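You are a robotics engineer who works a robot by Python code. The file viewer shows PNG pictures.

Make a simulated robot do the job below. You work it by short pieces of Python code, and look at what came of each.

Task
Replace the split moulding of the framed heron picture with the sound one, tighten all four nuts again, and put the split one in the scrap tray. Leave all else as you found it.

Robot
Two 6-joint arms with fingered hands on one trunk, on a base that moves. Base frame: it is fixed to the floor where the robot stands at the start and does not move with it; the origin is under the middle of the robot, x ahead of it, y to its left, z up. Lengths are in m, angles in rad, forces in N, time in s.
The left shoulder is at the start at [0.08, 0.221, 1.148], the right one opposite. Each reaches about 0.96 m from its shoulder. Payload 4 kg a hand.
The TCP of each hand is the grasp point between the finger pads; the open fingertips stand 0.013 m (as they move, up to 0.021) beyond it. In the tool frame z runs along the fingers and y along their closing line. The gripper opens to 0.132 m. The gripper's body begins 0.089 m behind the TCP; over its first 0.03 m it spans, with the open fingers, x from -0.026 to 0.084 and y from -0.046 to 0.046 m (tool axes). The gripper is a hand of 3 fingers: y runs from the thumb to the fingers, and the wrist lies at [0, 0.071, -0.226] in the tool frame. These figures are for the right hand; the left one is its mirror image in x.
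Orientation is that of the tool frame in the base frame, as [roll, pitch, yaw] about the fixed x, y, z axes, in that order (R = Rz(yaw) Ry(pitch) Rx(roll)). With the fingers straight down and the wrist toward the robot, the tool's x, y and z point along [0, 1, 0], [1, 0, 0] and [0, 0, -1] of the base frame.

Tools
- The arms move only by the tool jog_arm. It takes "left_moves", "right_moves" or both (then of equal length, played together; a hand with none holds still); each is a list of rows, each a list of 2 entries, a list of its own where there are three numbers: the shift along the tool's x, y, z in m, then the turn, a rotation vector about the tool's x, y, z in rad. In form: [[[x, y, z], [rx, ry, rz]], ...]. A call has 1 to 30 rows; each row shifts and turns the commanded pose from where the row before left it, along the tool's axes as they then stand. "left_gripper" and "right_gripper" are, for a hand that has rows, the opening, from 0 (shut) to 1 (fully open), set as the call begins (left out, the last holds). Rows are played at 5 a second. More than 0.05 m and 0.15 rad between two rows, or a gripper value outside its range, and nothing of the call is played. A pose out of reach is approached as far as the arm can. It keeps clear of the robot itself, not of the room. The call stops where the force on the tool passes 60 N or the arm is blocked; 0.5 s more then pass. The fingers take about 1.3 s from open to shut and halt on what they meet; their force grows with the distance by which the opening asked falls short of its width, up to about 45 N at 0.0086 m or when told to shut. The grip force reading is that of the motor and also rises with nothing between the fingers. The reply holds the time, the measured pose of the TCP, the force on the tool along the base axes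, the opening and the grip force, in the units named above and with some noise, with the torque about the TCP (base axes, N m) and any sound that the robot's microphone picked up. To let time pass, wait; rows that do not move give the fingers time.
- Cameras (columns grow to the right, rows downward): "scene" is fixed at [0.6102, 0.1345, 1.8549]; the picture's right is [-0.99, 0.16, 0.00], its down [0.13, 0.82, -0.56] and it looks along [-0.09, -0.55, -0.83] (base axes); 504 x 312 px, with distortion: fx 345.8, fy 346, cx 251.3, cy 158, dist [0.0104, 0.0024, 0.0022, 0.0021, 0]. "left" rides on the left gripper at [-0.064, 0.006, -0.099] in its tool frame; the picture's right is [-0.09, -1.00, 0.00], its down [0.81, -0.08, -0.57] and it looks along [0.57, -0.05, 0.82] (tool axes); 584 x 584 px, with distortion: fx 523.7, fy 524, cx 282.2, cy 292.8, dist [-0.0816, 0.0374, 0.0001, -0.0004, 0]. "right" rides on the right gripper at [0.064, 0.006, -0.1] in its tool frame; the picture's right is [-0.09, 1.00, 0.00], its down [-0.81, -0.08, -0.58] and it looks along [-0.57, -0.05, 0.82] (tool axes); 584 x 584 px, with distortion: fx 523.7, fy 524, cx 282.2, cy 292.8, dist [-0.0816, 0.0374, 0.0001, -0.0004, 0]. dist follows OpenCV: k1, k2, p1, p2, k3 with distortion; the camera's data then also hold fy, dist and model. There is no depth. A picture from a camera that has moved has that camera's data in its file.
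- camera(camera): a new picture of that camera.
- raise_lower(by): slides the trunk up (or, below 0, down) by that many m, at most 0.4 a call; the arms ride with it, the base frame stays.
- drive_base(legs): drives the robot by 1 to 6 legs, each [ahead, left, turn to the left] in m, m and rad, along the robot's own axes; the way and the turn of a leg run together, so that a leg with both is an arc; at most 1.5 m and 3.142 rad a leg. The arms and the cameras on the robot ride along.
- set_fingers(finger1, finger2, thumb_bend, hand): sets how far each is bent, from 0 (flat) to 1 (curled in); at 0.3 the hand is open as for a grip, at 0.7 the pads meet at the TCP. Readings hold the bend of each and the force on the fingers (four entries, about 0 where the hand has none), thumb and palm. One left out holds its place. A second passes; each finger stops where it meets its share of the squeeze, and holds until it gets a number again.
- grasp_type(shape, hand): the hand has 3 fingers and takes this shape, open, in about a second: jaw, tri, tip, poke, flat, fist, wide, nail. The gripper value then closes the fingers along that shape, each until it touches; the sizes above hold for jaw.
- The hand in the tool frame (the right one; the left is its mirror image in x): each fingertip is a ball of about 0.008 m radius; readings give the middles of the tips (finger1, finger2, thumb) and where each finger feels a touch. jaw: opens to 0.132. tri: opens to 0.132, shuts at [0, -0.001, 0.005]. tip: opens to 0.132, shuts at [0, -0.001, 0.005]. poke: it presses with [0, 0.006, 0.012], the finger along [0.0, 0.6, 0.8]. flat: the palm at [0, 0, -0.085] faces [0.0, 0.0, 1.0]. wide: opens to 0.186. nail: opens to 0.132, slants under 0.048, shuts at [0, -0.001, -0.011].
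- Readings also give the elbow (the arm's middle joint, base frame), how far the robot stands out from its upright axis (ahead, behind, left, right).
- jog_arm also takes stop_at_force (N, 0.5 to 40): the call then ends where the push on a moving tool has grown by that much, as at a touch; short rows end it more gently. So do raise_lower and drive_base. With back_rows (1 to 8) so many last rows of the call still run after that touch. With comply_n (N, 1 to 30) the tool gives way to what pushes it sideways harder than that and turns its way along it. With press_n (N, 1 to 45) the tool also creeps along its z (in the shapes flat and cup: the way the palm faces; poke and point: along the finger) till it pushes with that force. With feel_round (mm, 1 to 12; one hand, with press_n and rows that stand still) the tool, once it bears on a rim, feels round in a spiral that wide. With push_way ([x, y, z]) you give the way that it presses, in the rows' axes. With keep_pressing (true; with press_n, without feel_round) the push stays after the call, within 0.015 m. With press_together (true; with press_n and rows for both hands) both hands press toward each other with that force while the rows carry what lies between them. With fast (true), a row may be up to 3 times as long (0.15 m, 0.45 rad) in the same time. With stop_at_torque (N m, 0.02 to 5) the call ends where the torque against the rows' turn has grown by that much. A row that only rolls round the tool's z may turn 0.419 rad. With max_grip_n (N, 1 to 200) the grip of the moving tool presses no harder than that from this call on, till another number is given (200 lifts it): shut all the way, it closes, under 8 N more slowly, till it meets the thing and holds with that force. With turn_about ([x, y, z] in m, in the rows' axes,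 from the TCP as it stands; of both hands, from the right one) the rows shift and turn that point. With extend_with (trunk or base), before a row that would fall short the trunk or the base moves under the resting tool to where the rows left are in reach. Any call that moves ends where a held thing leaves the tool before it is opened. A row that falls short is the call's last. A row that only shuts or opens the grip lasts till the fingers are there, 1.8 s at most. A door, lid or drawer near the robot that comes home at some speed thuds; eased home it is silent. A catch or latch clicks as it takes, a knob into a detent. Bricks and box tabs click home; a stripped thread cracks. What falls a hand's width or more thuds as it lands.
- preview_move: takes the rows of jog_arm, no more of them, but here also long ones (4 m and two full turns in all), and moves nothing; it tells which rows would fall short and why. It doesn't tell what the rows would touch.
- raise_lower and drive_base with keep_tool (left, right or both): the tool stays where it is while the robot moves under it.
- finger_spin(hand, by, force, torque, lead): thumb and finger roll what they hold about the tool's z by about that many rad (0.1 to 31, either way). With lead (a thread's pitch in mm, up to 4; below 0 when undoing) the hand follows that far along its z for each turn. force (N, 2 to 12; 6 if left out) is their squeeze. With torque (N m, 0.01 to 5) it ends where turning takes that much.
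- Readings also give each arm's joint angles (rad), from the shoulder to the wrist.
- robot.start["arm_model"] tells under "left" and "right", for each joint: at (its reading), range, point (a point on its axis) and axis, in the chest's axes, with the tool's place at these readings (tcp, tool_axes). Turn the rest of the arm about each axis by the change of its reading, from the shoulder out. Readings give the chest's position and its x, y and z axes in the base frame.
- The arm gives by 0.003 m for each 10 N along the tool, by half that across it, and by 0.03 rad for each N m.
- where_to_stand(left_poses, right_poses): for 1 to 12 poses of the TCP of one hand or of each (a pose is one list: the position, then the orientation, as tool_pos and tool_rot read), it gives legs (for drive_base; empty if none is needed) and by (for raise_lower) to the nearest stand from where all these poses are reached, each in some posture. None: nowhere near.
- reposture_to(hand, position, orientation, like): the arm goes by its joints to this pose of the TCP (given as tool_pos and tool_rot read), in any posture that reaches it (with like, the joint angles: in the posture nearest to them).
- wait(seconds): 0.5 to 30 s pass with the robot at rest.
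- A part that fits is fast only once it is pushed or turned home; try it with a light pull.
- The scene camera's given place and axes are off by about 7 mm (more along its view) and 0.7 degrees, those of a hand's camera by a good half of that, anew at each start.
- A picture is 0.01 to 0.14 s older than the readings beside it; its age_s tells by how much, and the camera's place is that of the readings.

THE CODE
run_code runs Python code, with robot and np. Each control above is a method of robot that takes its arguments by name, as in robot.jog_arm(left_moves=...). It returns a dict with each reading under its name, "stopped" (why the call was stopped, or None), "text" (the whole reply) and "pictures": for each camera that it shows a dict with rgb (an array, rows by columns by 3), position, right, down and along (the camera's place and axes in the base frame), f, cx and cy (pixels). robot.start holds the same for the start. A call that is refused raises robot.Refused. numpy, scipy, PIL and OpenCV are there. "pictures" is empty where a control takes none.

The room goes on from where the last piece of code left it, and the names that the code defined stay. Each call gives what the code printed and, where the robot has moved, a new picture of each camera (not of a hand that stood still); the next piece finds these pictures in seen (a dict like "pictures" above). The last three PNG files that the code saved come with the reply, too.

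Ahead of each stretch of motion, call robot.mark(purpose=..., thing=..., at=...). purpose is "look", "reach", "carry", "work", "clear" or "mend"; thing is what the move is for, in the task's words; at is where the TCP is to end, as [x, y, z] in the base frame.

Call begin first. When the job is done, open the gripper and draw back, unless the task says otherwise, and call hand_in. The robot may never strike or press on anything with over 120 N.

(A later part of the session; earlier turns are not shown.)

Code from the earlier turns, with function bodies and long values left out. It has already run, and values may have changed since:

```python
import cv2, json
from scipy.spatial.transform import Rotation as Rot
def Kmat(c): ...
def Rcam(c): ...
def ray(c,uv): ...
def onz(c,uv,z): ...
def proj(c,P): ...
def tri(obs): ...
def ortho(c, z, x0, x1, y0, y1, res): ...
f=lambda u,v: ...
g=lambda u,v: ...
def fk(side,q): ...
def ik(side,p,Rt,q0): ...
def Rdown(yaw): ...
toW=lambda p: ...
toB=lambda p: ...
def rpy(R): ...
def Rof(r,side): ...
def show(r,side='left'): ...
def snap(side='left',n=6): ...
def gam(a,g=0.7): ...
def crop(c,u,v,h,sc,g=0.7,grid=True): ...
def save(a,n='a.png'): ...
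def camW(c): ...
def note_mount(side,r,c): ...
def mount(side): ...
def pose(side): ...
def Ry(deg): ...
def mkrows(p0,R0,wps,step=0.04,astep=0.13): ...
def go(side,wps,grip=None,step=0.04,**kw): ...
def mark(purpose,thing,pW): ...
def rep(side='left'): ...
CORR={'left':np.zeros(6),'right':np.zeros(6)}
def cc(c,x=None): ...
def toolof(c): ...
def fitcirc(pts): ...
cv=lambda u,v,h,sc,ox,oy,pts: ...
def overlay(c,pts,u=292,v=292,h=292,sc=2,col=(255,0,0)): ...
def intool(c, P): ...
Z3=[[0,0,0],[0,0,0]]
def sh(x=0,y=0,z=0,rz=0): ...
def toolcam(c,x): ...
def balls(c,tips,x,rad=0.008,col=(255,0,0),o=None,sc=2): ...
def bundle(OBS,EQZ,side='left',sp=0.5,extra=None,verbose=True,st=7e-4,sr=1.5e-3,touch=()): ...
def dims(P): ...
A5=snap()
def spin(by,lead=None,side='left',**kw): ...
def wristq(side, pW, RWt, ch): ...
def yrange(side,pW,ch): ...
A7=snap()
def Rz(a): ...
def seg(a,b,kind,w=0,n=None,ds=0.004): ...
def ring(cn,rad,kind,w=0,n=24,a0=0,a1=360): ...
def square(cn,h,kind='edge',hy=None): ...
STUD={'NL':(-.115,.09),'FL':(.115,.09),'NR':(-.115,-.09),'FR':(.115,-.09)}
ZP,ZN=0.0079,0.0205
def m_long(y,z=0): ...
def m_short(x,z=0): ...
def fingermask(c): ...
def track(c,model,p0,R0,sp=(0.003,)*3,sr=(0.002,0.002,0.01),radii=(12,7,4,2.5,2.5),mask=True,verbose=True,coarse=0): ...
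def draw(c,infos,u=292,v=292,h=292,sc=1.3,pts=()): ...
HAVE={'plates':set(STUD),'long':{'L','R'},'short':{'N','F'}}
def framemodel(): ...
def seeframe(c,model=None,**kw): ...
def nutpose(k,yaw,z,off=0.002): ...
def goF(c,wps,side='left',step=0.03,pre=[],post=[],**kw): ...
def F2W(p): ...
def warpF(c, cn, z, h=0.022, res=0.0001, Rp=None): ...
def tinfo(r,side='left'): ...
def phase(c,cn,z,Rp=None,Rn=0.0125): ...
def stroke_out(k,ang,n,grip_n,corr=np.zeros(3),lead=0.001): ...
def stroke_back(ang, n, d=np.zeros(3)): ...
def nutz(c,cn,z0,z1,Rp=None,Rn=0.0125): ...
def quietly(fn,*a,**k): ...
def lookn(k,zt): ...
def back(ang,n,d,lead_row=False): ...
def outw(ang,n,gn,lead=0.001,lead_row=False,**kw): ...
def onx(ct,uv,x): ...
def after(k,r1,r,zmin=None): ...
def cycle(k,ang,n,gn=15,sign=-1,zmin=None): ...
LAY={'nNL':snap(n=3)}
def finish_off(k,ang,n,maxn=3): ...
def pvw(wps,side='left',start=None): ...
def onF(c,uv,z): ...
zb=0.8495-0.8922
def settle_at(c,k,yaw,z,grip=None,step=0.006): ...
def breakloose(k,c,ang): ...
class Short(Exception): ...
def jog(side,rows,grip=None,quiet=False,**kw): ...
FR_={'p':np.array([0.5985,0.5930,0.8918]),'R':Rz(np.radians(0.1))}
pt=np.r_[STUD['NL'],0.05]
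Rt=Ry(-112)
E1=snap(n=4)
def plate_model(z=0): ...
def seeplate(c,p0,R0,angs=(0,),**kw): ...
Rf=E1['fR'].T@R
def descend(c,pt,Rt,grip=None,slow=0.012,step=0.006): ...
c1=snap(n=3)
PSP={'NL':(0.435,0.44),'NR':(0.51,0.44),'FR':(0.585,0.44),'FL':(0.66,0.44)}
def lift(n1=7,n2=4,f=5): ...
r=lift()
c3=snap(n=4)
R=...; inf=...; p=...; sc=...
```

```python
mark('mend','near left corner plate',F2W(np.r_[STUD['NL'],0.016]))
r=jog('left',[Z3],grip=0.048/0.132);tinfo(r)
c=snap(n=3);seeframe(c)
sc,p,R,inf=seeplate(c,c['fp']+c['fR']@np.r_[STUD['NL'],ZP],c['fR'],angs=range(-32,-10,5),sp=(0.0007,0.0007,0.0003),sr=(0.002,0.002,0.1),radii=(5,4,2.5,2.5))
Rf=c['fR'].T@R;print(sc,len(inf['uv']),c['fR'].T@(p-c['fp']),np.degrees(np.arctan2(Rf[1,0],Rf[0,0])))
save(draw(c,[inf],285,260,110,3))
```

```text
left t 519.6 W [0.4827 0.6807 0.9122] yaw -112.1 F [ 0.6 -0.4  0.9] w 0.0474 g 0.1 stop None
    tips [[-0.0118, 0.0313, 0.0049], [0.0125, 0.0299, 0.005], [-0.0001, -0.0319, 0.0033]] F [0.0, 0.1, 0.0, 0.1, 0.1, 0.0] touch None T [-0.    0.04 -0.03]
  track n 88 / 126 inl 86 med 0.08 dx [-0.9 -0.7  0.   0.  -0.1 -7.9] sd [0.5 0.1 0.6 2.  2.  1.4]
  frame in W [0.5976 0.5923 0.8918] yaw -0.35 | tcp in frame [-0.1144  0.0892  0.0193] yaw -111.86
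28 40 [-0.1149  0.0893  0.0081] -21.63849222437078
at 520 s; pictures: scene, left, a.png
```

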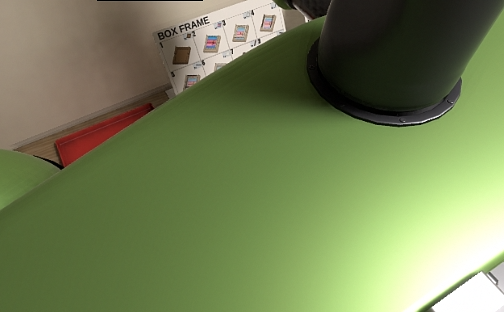

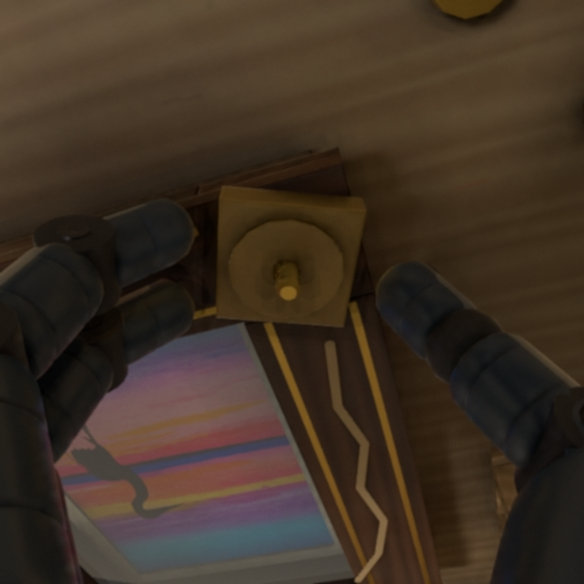

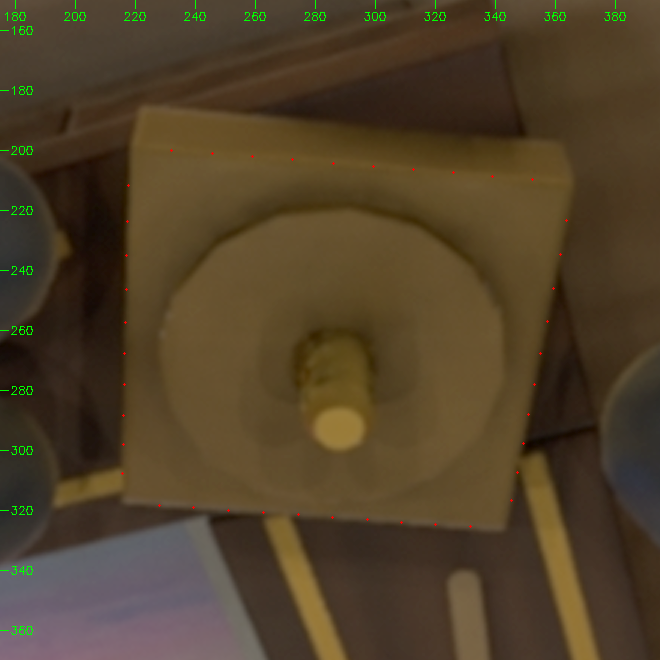

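```python
jog('left',[sh(0,0.0002,0.0036)],quiet=True)
r=jog('left',[Z3]+[sh(rz=-np.radians(21.8)/4)]*4,grip=0.0,max_grip_n=8);tinfo(r)
r=jog('left',[Z3,sh(z=-0.008),sh(z=-0.016)],grip=0.054/0.132)
c=snap(n=3);seeframe(c)
sc,p,R,inf=seeplate(c,c['fp']+c['fR']@np.r_[STUD['NL'],ZP],c['fR'],angs=range(-10,11,5),sp=(0.0007,0.0007,0.0003),sr=(0.002,0.002,0.1),radii=(5,4,2.5,2.5))
Rf=c['fR'].T@R;print(sc,len(inf['uv']),c['fR'].T@(p-c['fp']),np.degrees(np.arctan2(Rf[1,0],Rf[0,0])))
E2=c
```

```text
left t 523.3 W [0.484  0.6825 0.9082] yaw -90.3 F [0.7 0.6 2.8] w 0.0271 g 4.9 stop None
    tips [[-0.0118, 0.0184, 0.0036], [0.0113, 0.0183, 0.0032], [-0.0007, -0.0192, 0.0019]] F [0.5, 1.3, 0.1, 0.0, 2.0, 0.1] touch [[-0.0103, 0.0153, 0.0083], [0.013, 0.0171, 0.0096], [-0.0025, -0.0166, 0.0078]] T [-0.05  0.03  0.02]
left t 526.0 W [0.4837 0.6815 0.9297] yaw -90.2 F [-0.3  0.4  0.1] w 0.0535 g 0.1 stop None
  track n 132 / 151 inl 131 med 0.12 dx [-2.2 -0.2  0.6 -0.5 -0.6 -5.7] sd [0.3 0.1 0.4 1.9 1.8 1.3]
  frame in W [0.5963 0.5928 0.8924] yaw -0.23 | tcp in frame [-0.1144  0.0888  0.0363] yaw -90.04
33 40 [-0.1147  0.0898  0.0079] -1.098696838942028
at 526 s; pictures: scene, left
```

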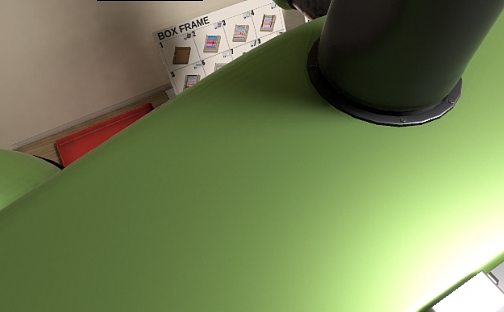

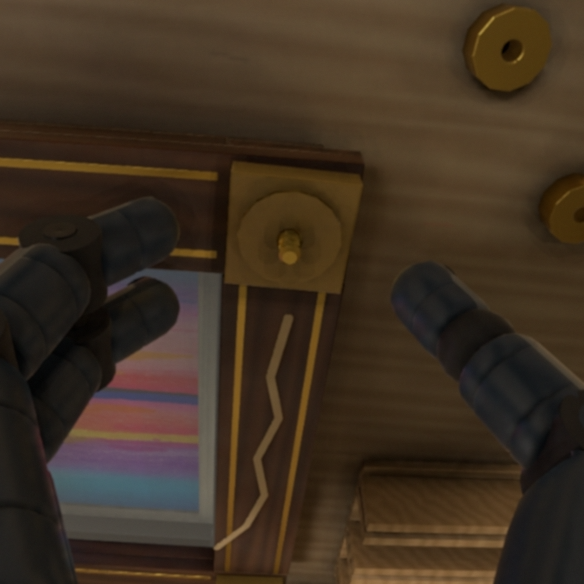

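```python
def warpPlane(c,o,a,b,na,nb,res,Rp=None):
    p,R=Rp or (c['fp'],c['fR']);ct=toolcam(c,CORR[c['side']])
    I,J=np.meshgrid(np.arange(nb),np.arange(na),indexing='ij');P=np.array(o)+res*(J.reshape(-1,1)*np.array(a)+I.reshape(-1,1)*np.array(b))
    uv=proj(ct,p+P@R.T).reshape(nb,na,2).astype(np.float32);im=np.ascontiguousarray(gam(cv2.remap(c['rgb'],uv[...,0],uv[...,1],cv2.INTER_CUBIC),0.45))
    for k in range(0,nb,int(0.005/res)):cv2.line(im,(0,k),(14,k),(0,255,0),1);cv2.putText(im,'%d'%round((o[2]+b[2]*k*res)*1000),(16,k+4),0,0.4,(0,255,0),1)
    return im
a=warpPlane(A7,(-0.1,-0.071,0.005),(1,0,0),(0,0,-1),450,400,1e-4)
b=warpPlane(E2,(0.096,0.085,0.005),(0,-1,0),(0,0,-1),450,400,1e-4)
d=warpPlane(A5,(-0.135,0.109,0.015),(1,0,0),(0,0,-1),500,400,1e-4)
save(np.hstack([a,b,d]))
pt=np.array([-0.115,0,0.04]);print(FR_['p'])
pvw([(F2W([-0.115,0.06,0.05]),Ry(-120)),(F2W(pt),Ry(-180)),(F2W([-0.115,0,0]),Ry(-180)),(F2W([-0.115,0,0.06]),Ry(-180)),([0.535,0.855,0.95],Ry(-90)),([0.535,0.855,0.865],Ry(-90))])
```

```text
[0.5985 0.593  0.8918]
12 every row is in reach
at 526 s; pictures: scene, a.png
```

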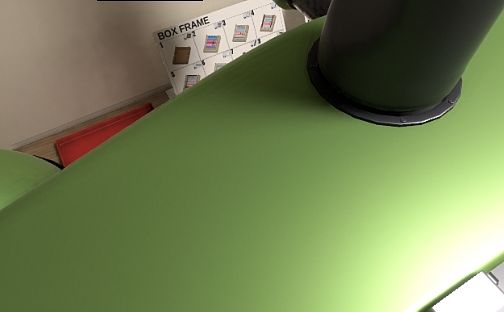

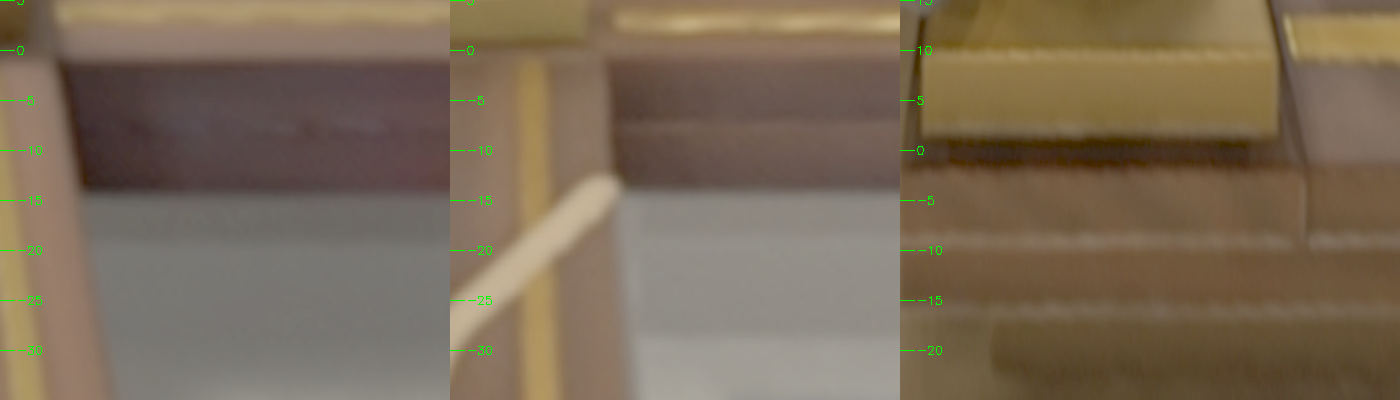

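```python
TILT=Rot.from_rotvec([np.radians(-2.3),0,0]).as_matrix()
def Rm(yaw): return Ry(yaw)@TILT
mark('reach','near short moulding',F2W([-0.115,0,0.001]))
r=goF(E2,[([-0.115,0.065,0.05],Rm(-120)),([-0.1145,0.01,0.045],Rm(-172)),([-0.1145,0,0.028],Rm(-180),0.012)],post=[Z3])
F1=snap(n=4);seeframe(F1)
def sm(L=0.068): return sum([seg([d,-L,0],[d,L,0],'gold',0.003) for d in(-.013,.013)],[])
p,R,inf=track(F1,sm(),F1['fp']+F1['fR']@[-0.115,0,0],F1['fR'],sp=(0.001,0.0001,0.0002),sr=(1e-4,1e-4,0.01),radii=(4,2.5,2.5))
print(F1['fR'].T@(p-F1['fp']),np.degrees(Rot.from_matrix(F1['fR'].T@R).as_rotvec()),F1['tRF'])
```

```text
left t 529.6 W [0.4814 0.5923 0.9234] yaw 179.5 F [-0.1 -0.7 -0.9] w 0.0535 g 0.1 stop None
  track n 102 / 116 inl 102 med 0.17 dx [-0.5 -1.8  0.2 -0.6 -0.2  6.2] sd [0.1 0.7 0.6 1.9 1.9 1.5]
  frame in W [0.598  0.5912 0.892 ] yaw 0.46 | tcp in frame [-0.1154  0.0024  0.0294] yaw 179.19
  track n 65 / 65 inl 65 med 0.1 dx [-0.  -0.  -0.  -0.   0.   0.1] sd [0.1 0.1 0.2 0.1 0.1 1.5]
[-0.115 -0.    -0.   ] [-0.      0.      0.0077] [[-0.014  -0.9991 -0.0401]
 [-0.9999  0.0141 -0.0032]
 [ 0.0037  0.04   -0.9992]]
at 530 s; pictures: scene, left
```

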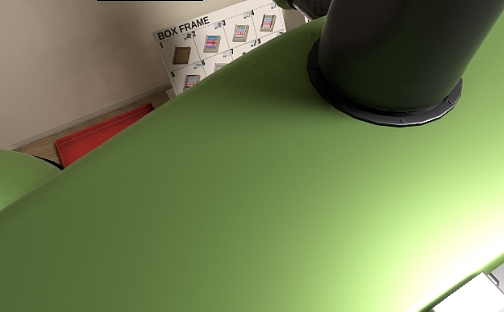

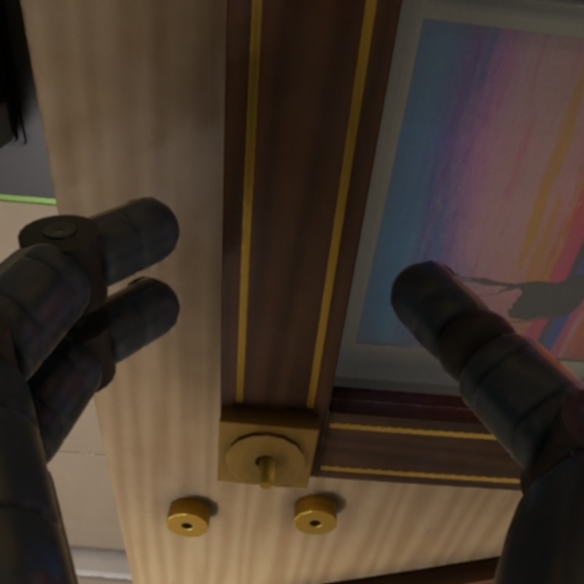

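```python
c=descend(F1,np.array([-0.1142,0,0.001]),Rm(-180));print(c['tRF'],np.degrees(np.arctan2(c['tRF'][1,1],c['tRF'][0,1])))
F2=c
```

```text
at [-0.1139 -0.0016  0.002 ] err [ 0.3 -1.6  1. ] F [0.3 0.4 0.9] [0.0, 0.0, 0.0, 0.1, 0.9, 0.0]
[[ 0.003  -0.9992 -0.0394]
 [-1.     -0.0031  0.0024]
 [-0.0026  0.0394 -0.9992]] -179.8220481792487
at 531 s; pictures: scene, left
```

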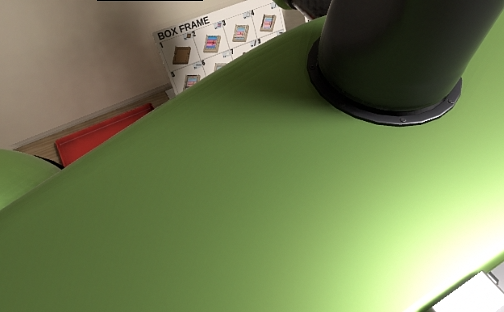

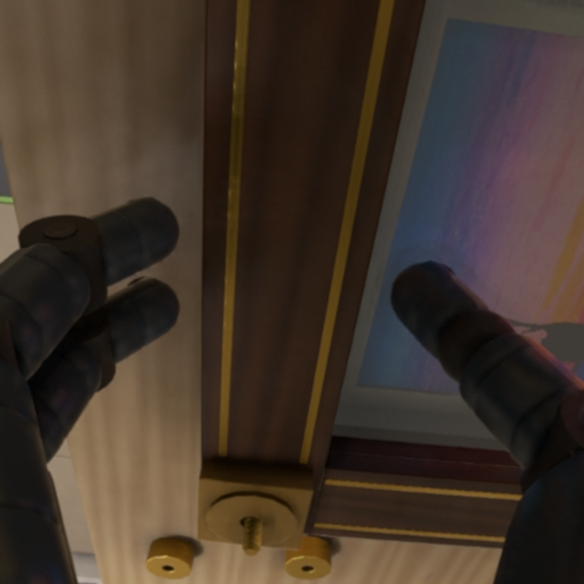

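```python
r=jog('left',[Z3]*3,grip=0.0,max_grip_n=18);tinfo(r);print(toW(r['left_mean force']))
c=snap(n=3);seeframe(c);F3=c
```

```text
left t 532.0 W [0.4842 0.5895 0.8935] yaw -179.5 F [ 0.7  0.5 -0.4] w 0.0355 g 17.9 stop None
    tips [[-0.0118, 0.0244, 0.0057], [0.0121, 0.026, 0.005], [0.0004, -0.026, 0.003]] F [8.1, 8.3, 0.1, 0.0, 16.4, 0.1] touch [[-0.0112, 0.0196, 0.0046], [0.0113, 0.0199, 0.0049], [0.0, -0.0208, 0.0045]] T [-0.02  0.03  0.01]
[0.1309 0.0369 1.05  ]
  track n 96 / 110 inl 96 med 0.07 dx [ 1.7 -1.6 -0.6 -0.2  0.2 -4.3] sd [0.  0.6 0.4 1.8 1.9 1.2]
  frame in W [0.6002 0.5914 0.8912] yaw -0.14 | tcp in frame [-0.1147 -0.0025  0.0009] yaw -179.39
at 532 s; pictures: scene, left
```

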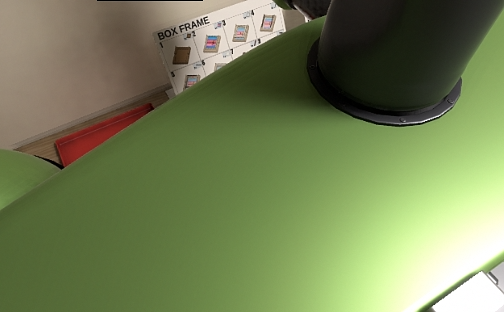

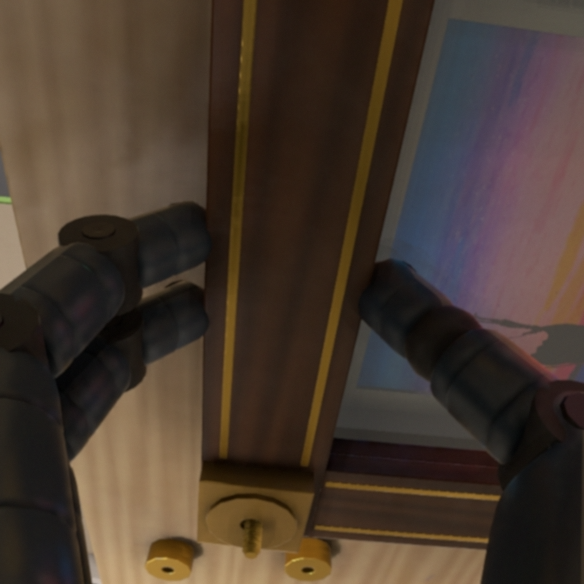

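```python
UP=Rm(-180).T@np.array([0,0,1.])
def up(d): return sh(*(UP*d))
def held(c,p0=None,R0=None,model=None,**kw):
    # pose of the held moulding in the tool frame (object x across, y along)
    return track(c,model or sm(),p0,R0,**{**dict(sp=(0.002,0.0005,0.002),sr=(0.03,0.02,0.02),radii=(8,4,2.5,2.5)),**kw})
def eul(R): return np.degrees(Rot.from_matrix(R).as_rotvec()).round(2)
H0=(F3['fp']+F3['fR']@[-0.115,0,0],F3['fR'])
mark('carry','near short moulding with its corner plates',[0.535,0.855,0.866])
r=jog('left',[up(0.0016)]*5+[Z3]*2,stop_at_force=7);tinfo(r);print(toW(r['left_mean force']))
c=snap(n=3);p,R,inf=held(c,*H0);print(p-H0[0],eul(H0[1].T@R))
```

```text
left t 533.6 W [0.4831 0.5899 0.902 ] yaw -179.5 F [ 0.9 -1.4 -0.8] w 0.0355 g 17.7 stop None
    tips [[-0.0118, 0.0244, 0.0057], [0.0121, 0.026, 0.005], [0.0004, -0.026, 0.003]] F [8.2, 8.4, 0.0, 0.0, 16.4, 0.1] touch [[-0.0114, 0.0201, 0.0048], [0.0119, 0.0203, 0.005], [0.0, -0.02, 0.0041]] T [-0.03 -0.03  0.  ]
[-0.105   0.1774 -0.86  ]
  track n 65 / 65 inl 65 med 0.08 dx [-0.1  0.  -0.   1.5  0.   0.4] sd [ 0.1  0.5  0.4  9.5 20.   1.3]
[-0.      0.0001  0.    ] [0.09 0.   0.02]
at 534 s; pictures: scene, left
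```

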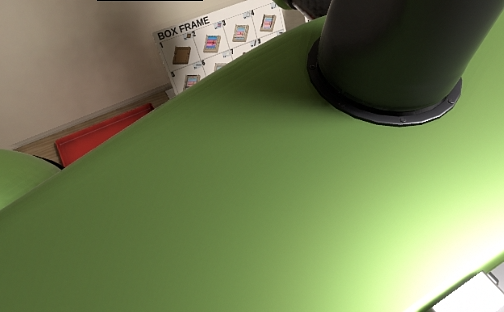

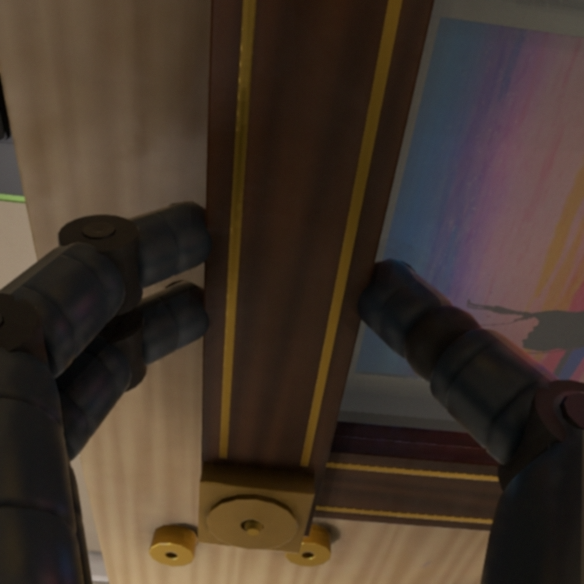

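```python
r=jog('left',[up(0.002)]*12+[Z3],stop_at_force=5);tinfo(r)
c=snap(n=4);p,R,inf=held(c,*H0);print(p-H0[0],eul(H0[1].T@R));REFN=c
HAVE['short']={'F'};seeframe(c)
save(crop(c,270,500,80,5))
```

```text
left t 536.4 W [0.4834 0.5893 0.926 ] yaw -179.5 F [ 0.2 -0.1 -1.4] w 0.0343 g 18.2 stop None
    tips [[-0.0127, 0.0245, 0.0054], [0.0121, 0.0235, 0.0048], [0.0, -0.0242, 0.0037]] F [8.0, 8.0, 0.0, 0.1, 16.0, 0.0] touch [[-0.012, 0.0207, 0.0049], [0.013, 0.0199, 0.0047], [0.0009, -0.02, 0.0032]] T [ 0.03 -0.01  0.01]
  track n 65 / 65 inl 65 med 0.06 dx [ 0.   0.  -0.1 13.4  0.1  0.2] sd [ 0.1  0.5  0.4  9.4 20.   1.3]
[ 0.     -0.      0.0001] [0.76 0.   0.01]
  track n 30 / 53 inl 30 med 0.1 dx [ 0.  -0.7  0.6 -0.   0.1  1.3] sd [3.  1.7 1.4 2.  2.  6.8]
  frame in W [0.5985 0.5923 0.8924] yaw 0.17 | tcp in frame [-0.1141 -0.0026  0.0317] yaw -179.62
at 536 s; pictures: scene, left, a.png
```

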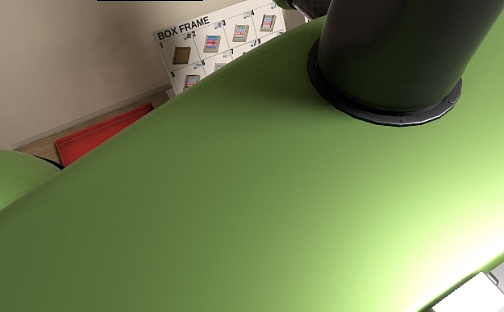

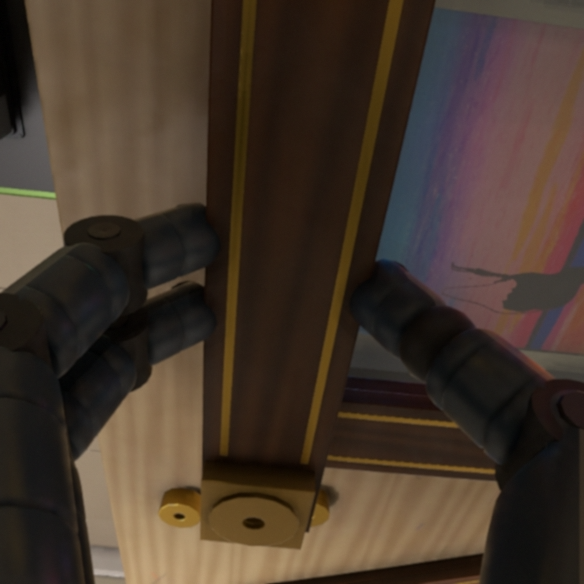

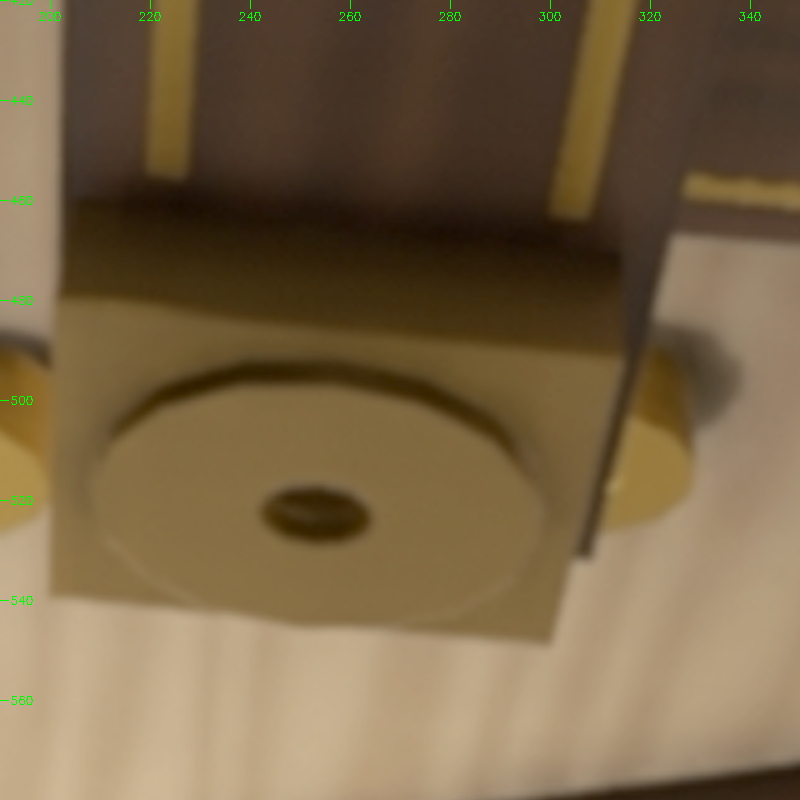

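```python
from scipy.spatial.transform import Slerp
from scipy.interpolate import CubicSpline,PchipInterpolator
def smooth(p0,R0,wps,step=0.03,astep=0.12,ease=2):
    P=np.array([p0]+[w[0] for w in wps],float);Rs=Rot.from_matrix([R0]+[w[1] for w in wps])
    dl=np.maximum(np.linalg.norm(np.diff(P,axis=0),axis=1)/step,(Rs[:-1].inv()*Rs[1:]).magnitude()/astep);S=np.r_[0,np.cumsum(np.maximum(dl,1e-3))]
    f=PchipInterpolator(S,P);sl=Slerp(S,Rs);n=int(np.ceil(S[-1]))+ease
    v=np.minimum(1,np.minimum(np.arange(1,n+1),np.arange(n,0,-1))/(ease+1.));t=np.r_[0,np.cumsum(v)];t=np.clip(t/t[-1]*S[-1],0,S[-1])
    Q=f(t);RR=sl(t).as_matrix()
    return [[(RR[i].T@(Q[i+1]-Q[i])).tolist(),Rot.from_matrix(RR[i].T@RR[i+1]).as_rotvec().tolist()] for i in range(n)]
def flow(wps,grip=None,start=None,post=[],step=0.03,astep=0.12,check=True,**kw):
    p0,R0=start or pose('left');rows=smooth(p0,R0,wps,step,astep)+post
    if check:
        t=robot.preview_move(left_moves=rows)['text'].split('\n')[0]
        if 'every row' not in t: print(len(rows),t);raise Short('preview')
    return jog('left',rows,grip,**kw)
r=flow([([0.486,0.60,0.950],Rm(-178)),([0.525,0.78,0.950],Rm(-115)),([0.535,0.855,0.925],Rm(-90)),([0.535,0.857,0.874],Rm(-90))],step=0.025)
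c=snap(n=3);p,R,inf=held(c,*H0);print(p-H0[0],eul(H0[1].T@R))
```

```text
left t 540.5 W [0.5357 0.8577 0.8765] yaw -90.1 F [ 0.6 -0.1 -0.4] w 0.0343 g 17.8 stop None
  track n 65 / 65 inl 65 med 0.07 dx [ 0.   0.  -0.2 13.7  0.1  0.6] sd [ 0.1  0.5  0.4  9.4 20.   1.3]
[ 0.     -0.      0.0002] [0.78 0.   0.03]
at 541 s; pictures: scene, left
```

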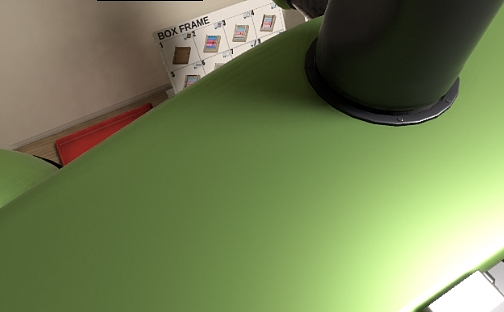

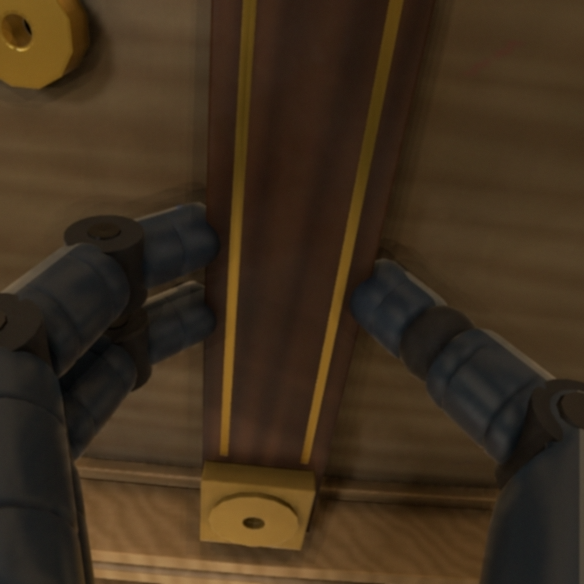

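```python
k=cc(c);print([onz(k,uv,0.8495) for uv in[(100,458),(190,464),(340,478),(480,487)]]);tp,tR=toolof(c);print(tp+tR@(p+R@[0,-0.109,0]),tp+tR@(p+R@[0,0.109,0]))
save(crop(c,170,490,100,4,g=0.55))
```

```text
[array([0.6454, 0.7921, 0.8495]), array([0.6435, 0.8293, 0.8495]), array([0.6441, 0.8909, 0.8495]), array([0.6432, 0.9497, 0.8495])]
[0.6422 0.8578 0.8749] [0.4242 0.8602 0.8771]
at 541 s; pictures: a.png
```

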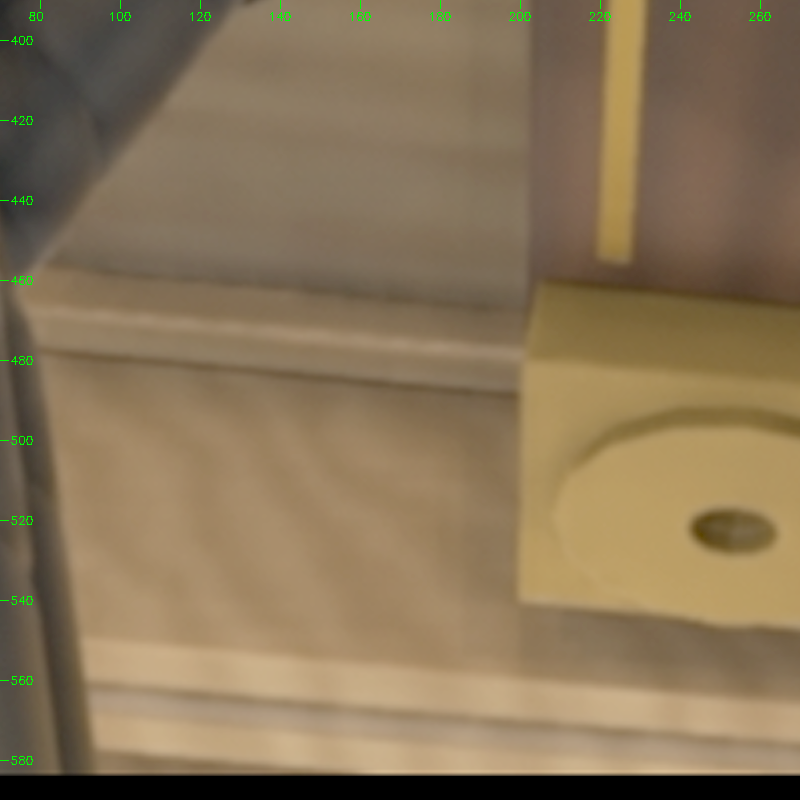

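```python
r=jog('left',[sh(-0.007,0,0.002),sh(-0.005,0,0.004)],quiet=True)
r=jog('left',[up(-0.001)]*14,stop_at_force=2.5);tinfo(r);rep()
c=snap(n=3);p,R,inf=held(c,*H0);print(p-H0[0],eul(H0[1].T@R));LAY['sN_held']=c
```

```text
left t 543.6 W [0.5228 0.858  0.8648] yaw -90.0 F [-0.4  0.6 -0.3] w 0.0341 g 17.7 stop stopped in row 9 (left hand): the force on the tool changed by as much as w
    tips [[-0.0127, 0.0245, 0.0054], [0.0121, 0.0235, 0.0048], [0.0, -0.0242, 0.0037]] F [7.9, 8.4, 0.1, 0.0, 16.3, 0.1] touch [[-0.0122, 0.0198, 0.0037], [0.0117, 0.0207, 0.0053], [-0.0001, -0.0196, 0.0028]] T [-0.02  0.03 -0.01]
  pose [0.5225 0.8585 0.8639] yaw -90.08 z [-0.0004 -0.0387 -0.9992]
  track n 65 / 65 inl 65 med 0.07 dx [ 0.2  0.  -0.2  2.1  0.1  2.2] sd [ 0.1  0.5  0.4  9.5 20.   1.3]
[ 0.     -0.0002  0.0002] [0.12 0.   0.13]
at 544 s; pictures: scene, left
```

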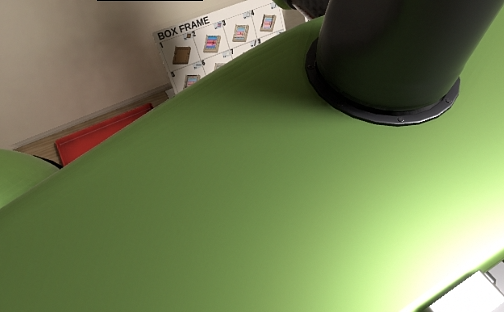

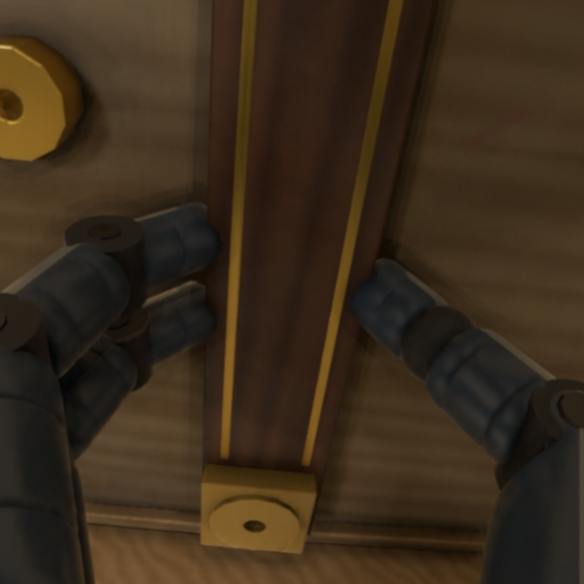

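```python
mark('clear','near short moulding',[0.523,0.858,0.92])
r=jog('left',[Z3],grip=0.049/0.132);tinfo(r)
c=snap(n=4);p,R,inf=held(c,*H0);print(p-H0[0],eul(H0[1].T@R));LAY['sN']=c
print('thumb knuckle',onx(toolcam(c,CORR['left']),(583,408),0))
mark('reach','far short moulding',F2W([0.115,0,0.001]))
r=flow([([0.523,0.858,0.90],Rm(-90)),([0.56,0.80,0.95],Rm(-110)),(F2W([0.10,0.02,0.058]),Rm(-174)),(F2W([0.112,0,0.032]),Rm(-180))],post=[Z3],step=0.035,astep=0.14)
F1=snap(n=4);seeframe(F1)
print([onF(F1,uv,zb) for uv in[(480,100),(440,300)]])
```

```text
left t 544.8 W [0.524  0.8563 0.8659] yaw -90.0 F [ 0.3 -0.6  3.2] w 0.0502 g 0.1 stop None
    tips [[-0.0118, 0.0319, 0.0053], [0.0116, 0.0315, 0.0057], [0.0, -0.0356, 0.0039]] F [0.0, 0.0, 0.0, 0.0, 2.8, 0.1] touch [None, None, [-0.0006, -0.0379, 0.0141]] T [0.07 0.01 0.  ]
  track n 65 / 65 inl 65 med 0.06 dx [-0.2  0.  -0.6  3.3  0.2  1.9] sd [ 0.1  0.5  0.4  9.5 20.   1.3]
[0.     0.0001 0.0006] [0.19 0.01 0.11]
thumb knuckle [ 0.     -0.0607 -0.0326]
left t 548.3 W [0.7104 0.5943 0.9246] yaw -180.0 F [-0.2  0.2  0.1] w 0.0489 g 0.0 stop None
  track n 92 / 107 inl 92 med 0.13 dx [-0.3 -0.2 -0.1 -0.3  0.1 -4.4] sd [0.1 0.7 0.6 1.9 1.9 1.5]
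  frame in W [0.5982 0.5928 0.8917] yaw -0.15 | tcp in frame [0.1123 0.002  0.0317] yaw -179.83
[array([ 0.1712,  0.0363, -0.0427]), array([ 0.1788, -0.0446, -0.0427])]
at 548 s; pictures: scene, left
```

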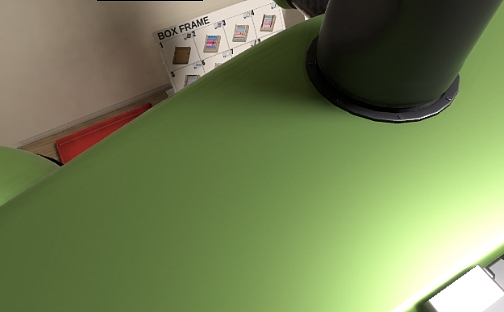

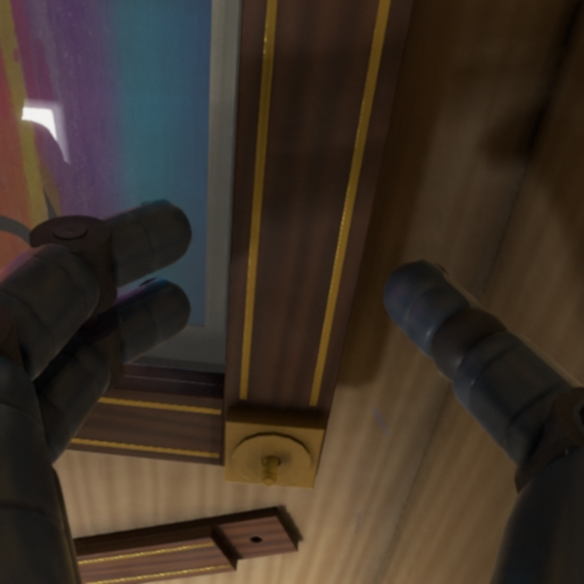

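```python
print([onF(F1,uv,zb) for uv in[(546,110),(430,440)]])
pt=np.array([0.1155,0.0,0.001])
rows=mkrows(F1['tpF'],F1['tRF'],[(pt+[0,0,0.018],Rm(-180),0.005),(pt,Rm(-180),0.004)])
r=jog('left',rows+[Z3],stop_at_force=4);tinfo(r)
c=snap(n=3);seeframe(c)
```

```text
[array([ 0.1942,  0.0359, -0.0427]), array([ 0.1973, -0.1311, -0.0427])]
left t 550.5 W [0.7133 0.5906 0.8923] yaw 179.5 F [ 0.4 -0.3  0.4] w 0.0489 g 0.0 stop None
    tips [[-0.0118, 0.0319, 0.0053], [0.0116, 0.0315, 0.0057], [0.0007, -0.0344, 0.0038]] F [0.1, 0.0, 0.1, 0.0, 0.0, 0.1] touch None T [-0.02  0.02  0.01]
  track n 89 / 99 inl 89 med 0.12 dx [ 0.4 -0.1 -1.8 -0.3  0.1 -2. ] sd [0.  0.6 0.4 1.9 1.9 1.2]
  frame in W [0.5989 0.5929 0.89  ] yaw -0.02 | tcp in frame [ 0.1156 -0.0023  0.0013] yaw 179.65
at 550 s; pictures: scene, left
```

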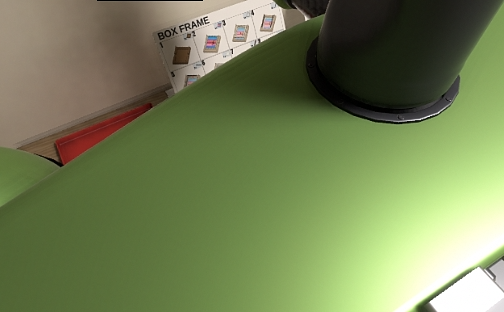

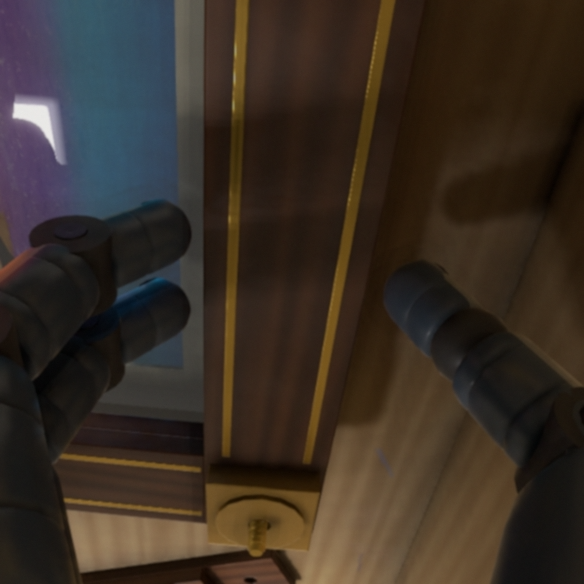

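```python
r=jog('left',[Z3]*3,grip=0.0,max_grip_n=18);tinfo(r);print(toW(r['left_mean force']))
c=snap(n=3);seeframe(c);F4=c;H1=(F4['fp']+F4['fR']@[0.115,0,0],F4['fR'])
assert np.abs(r['left_mean force']).max()<3
mark('carry','far short moulding with its corner plates',[0.523,0.938,0.866])
r=jog('left',[up(0.0016)]*5+[up(0.002)]*12+[Z3],stop_at_force=5);tinfo(r)
c=snap(n=4);p,R,inf=held(c,*H1);print(p-H1[0],eul(H1[1].T@R));REFF=c
HAVE['short']=set()
```

```text
left t 551.8 W [0.7135 0.5906 0.8919] yaw 179.5 F [ 0.7 -0.7  0. ] w 0.0351 g 18.2 stop None
    tips [[-0.0114, 0.0258, 0.0064], [0.012, 0.0262, 0.0049], [-0.0001, -0.0251, 0.0031]] F [9.3, 9.1, 0.0, 0.1, 18.7, 0.1] touch [[-0.0122, 0.0215, 0.0051], [0.0114, 0.0213, 0.0054], [-0.0001, -0.0191, 0.0038]] T [-0.01  0.    0.  ]
[0.0867 0.2345 0.14  ]
  track n 85 / 97 inl 85 med 0.08 dx [ 0.2  0.3 -1.2  0.   0.  -2.4] sd [0.  0.6 0.4 1.9 2.  1.3]
  frame in W [0.5987 0.5933 0.8906] yaw -0.04 | tcp in frame [ 0.116  -0.0025  0.0003] yaw 179.69
left t 555.9 W [0.7145 0.5908 0.926 ] yaw 179.5 F [ 1.3  0.5 -0.4] w 0.0357 g 17.7 stop None
    tips [[-0.0123, 0.0262, 0.005], [0.012, 0.0262, 0.0049], [-0.0002, -0.025, 0.0046]] F [9.8, 8.9, 0.0, 0.0, 18.8, 0.1] touch [[-0.012, 0.0208, 0.005], [0.0115, 0.0215, 0.0049], [-0.0002, -0.0189, 0.0042]] T [0.03 0.02 0.02]
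  track n 65 / 65 inl 65 med 0.13 dx [ 0.2 -0.   0.2 13.4 -0.1 -3.7] sd [ 0.1  0.5  0.4  9.3 20.   1.3]
[ 0.     -0.0002 -0.0002] [ 0.77 -0.   -0.21]
at 556 s; pictures: scene, left
```

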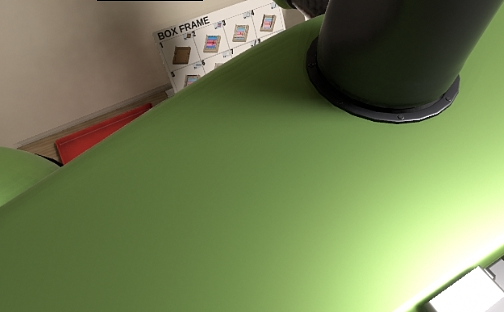

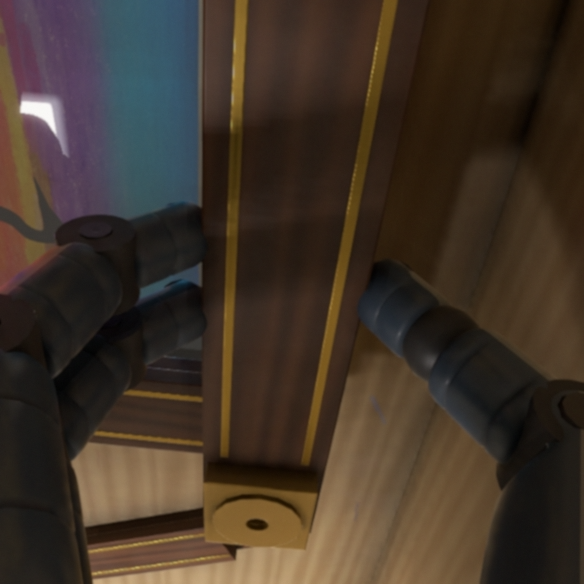

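```python
r=flow([([0.708,0.595,0.950],Rm(-179)),([0.63,0.68,0.957],Rm(-155)),([0.545,0.87,0.945],Rm(-103)),([0.523,0.943,0.915],Rm(-90)),([0.522,0.945,0.873],Rm(-90))],step=0.025)
c=snap(n=3);p,R,inf=held(c,*H1);print(p-H1[0],eul(H1[1].T@R))
```

```text
left t 560.5 W [0.5212 0.9438 0.8715] yaw -89.9 F [ 0.2 -0.9 -1.1] w 0.0348 g 17.8 stop None
  track n 64 / 64 inl 64 med 0.09 dx [ 1.2 -0.  -0.2 -8.1 -0.1 -1.4] sd [ 0.1  0.5  0.4  9.7 20.   1.3]
[-0.     -0.0012  0.0002] [-0.47 -0.01 -0.08]
at 561 s; pictures: scene, left
```

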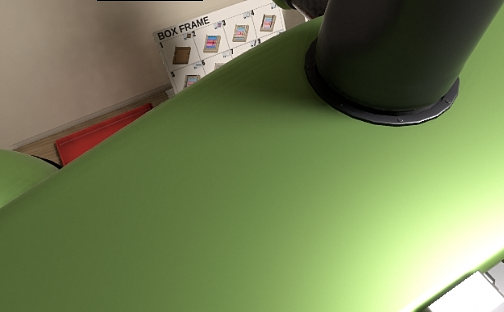

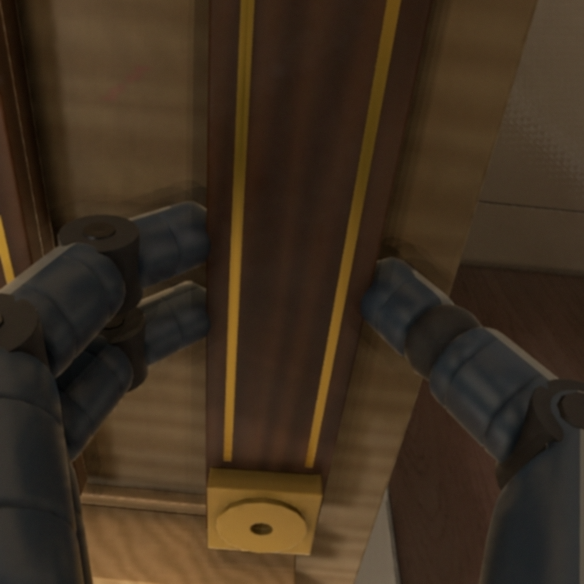

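```python
r=jog('left',[up(-0.001)]*14,stop_at_force=2.5);rep()
mark('clear','far short moulding',[0.522,0.945,0.92])
r=jog('left',[Z3],grip=0.049/0.132);tinfo(r)
c=snap(n=4);p,R,inf=held(c,*H1);print(p-H1[0],eul(H1[1].T@R));LAY['sF']=c
mark('reach','split moulding',F2W([0,0.09,0.001]))
r=flow([([0.522,0.945,0.895],Rm(-90)),([0.535,0.89,0.935],Rm(-90)),(F2W([-0.005,0.105,0.05]),Rm(-90)),(F2W([0,0.0905,0.032]),Rm(-90))],post=[Z3],step=0.035,astep=0.14)
G1=snap(n=4);seeframe(G1)
```

```text
left t 562.9 W [0.5213 0.9438 0.866 ] yaw -90.0 F [0.  0.1 0.4] w 0.0348 g 17.8 stop stopped in row 10 (left hand): the force on the tool changed by as much as 
  pose [0.5192 0.9452 0.8653] yaw -90.14 z [ 0.0012 -0.0419 -0.9992]
left t 564.1 W [0.521  0.9439 0.8662] yaw -90.1 F [0.5 0.4 0.1] w 0.0489 g 0.0 stop None
    tips [[-0.0123, 0.0319, 0.0057], [0.0116, 0.032, 0.005], [-0.0001, -0.0338, 0.0049]] F [0.0, 0.0, 0.1, 0.1, 0.1, 0.0] touch None T [0.02 0.02 0.  ]
  track n 64 / 64 inl 64 med 0.1 dx [ 0.9 -0.  -2.1 -6.9  0.5  1. ] sd [ 0.1  0.5  0.4  9.9 20.   1.3]
[-0.     -0.001   0.0021] [-0.39  0.03  0.06]
left t 567.0 W [0.5992 0.6828 0.926 ] yaw -89.5 F [ 0.8 -0.7  0.3] w 0.0491 g 0.0 stop None
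  track n 76 / 76 inl 74 med 0.08 dx [ 0.   0.3 -0.3 -0.  -0.1 -4.8] sd [3.  0.1 0.6 2.  2.  1.3]
  frame in W [0.5985 0.5933 0.8915] yaw -0.18 | tcp in frame [-0.0001  0.0903  0.033 ] yaw -89.41
at 567 s; pictures: scene, left
```

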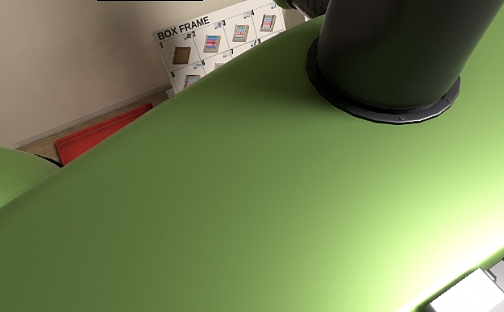

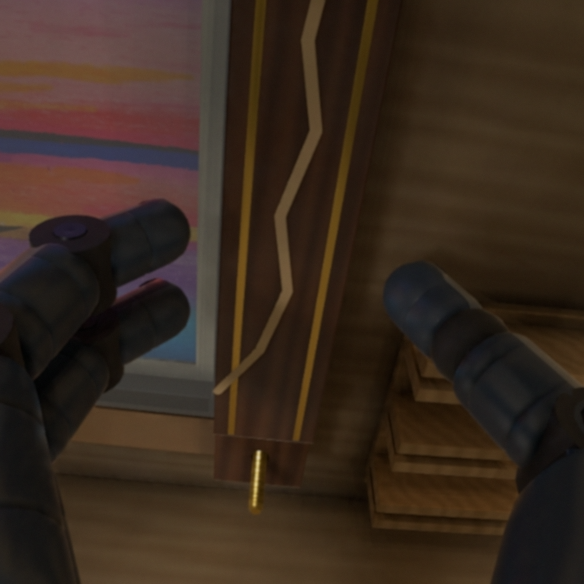

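```python
print(onF(G1,(260,452),-0.0075),onF(G1,(256.3,510),0.0198))
c=descend(G1,np.array([0.0,0.0907,0.001]),Rm(-90),step=0.005)
r=jog('left',[Z3]*3,grip=0.0,max_grip_n=18);tinfo(r);print(toW(r['left_mean force']))
c=snap(n=4);seeframe(c);G2=c
def lm(): return sum([seg([-0.093,d,0],[0.093,d,0],'gold',0.003) for d in(-.013,.013)],[])
save(crop(c,255,520,64,6,g=0.55))
```

```text
[ 0.1128  0.0897 -0.0075] [0.1139 0.0902 0.0198]
at [ 0.0008  0.0898 -0.0002] err [ 0.8 -0.9 -1.2] F [-0.4  0.9 -0.3] [0.0, 0.0, 0.0, 0.0, 0.0, 0.0]
left t 569.7 W [0.5993 0.6826 0.8923] yaw -90.1 F [-0.1  0.5 -0.5] w 0.0357 g 18.0 stop None
    tips [[-0.0121, 0.0256, 0.0052], [0.0118, 0.0253, 0.005], [-0.0004, -0.026, 0.0044]] F [8.8, 8.1, 0.0, 0.0, 17.0, 0.0] touch [[-0.0115, 0.0205, 0.0058], [0.0105, 0.0204, 0.0048], [0.0, -0.0196, 0.0038]] T [ 0.02 -0.02  0.05]
[-0.0085  0.323  -0.06  ]
  track n 77 / 77 inl 76 med 0.1 dx [ 0.   0.3  0.2  0.  -0.2 -6.1] sd [3.  0.  0.4 2.  1.9 1. ]
  frame in W [0.5985 0.5933 0.892 ] yaw -0.25 | tcp in frame [ 0.0005  0.0903 -0.0007] yaw -89.78
at 570 s; pictures: scene, left, a.png
```

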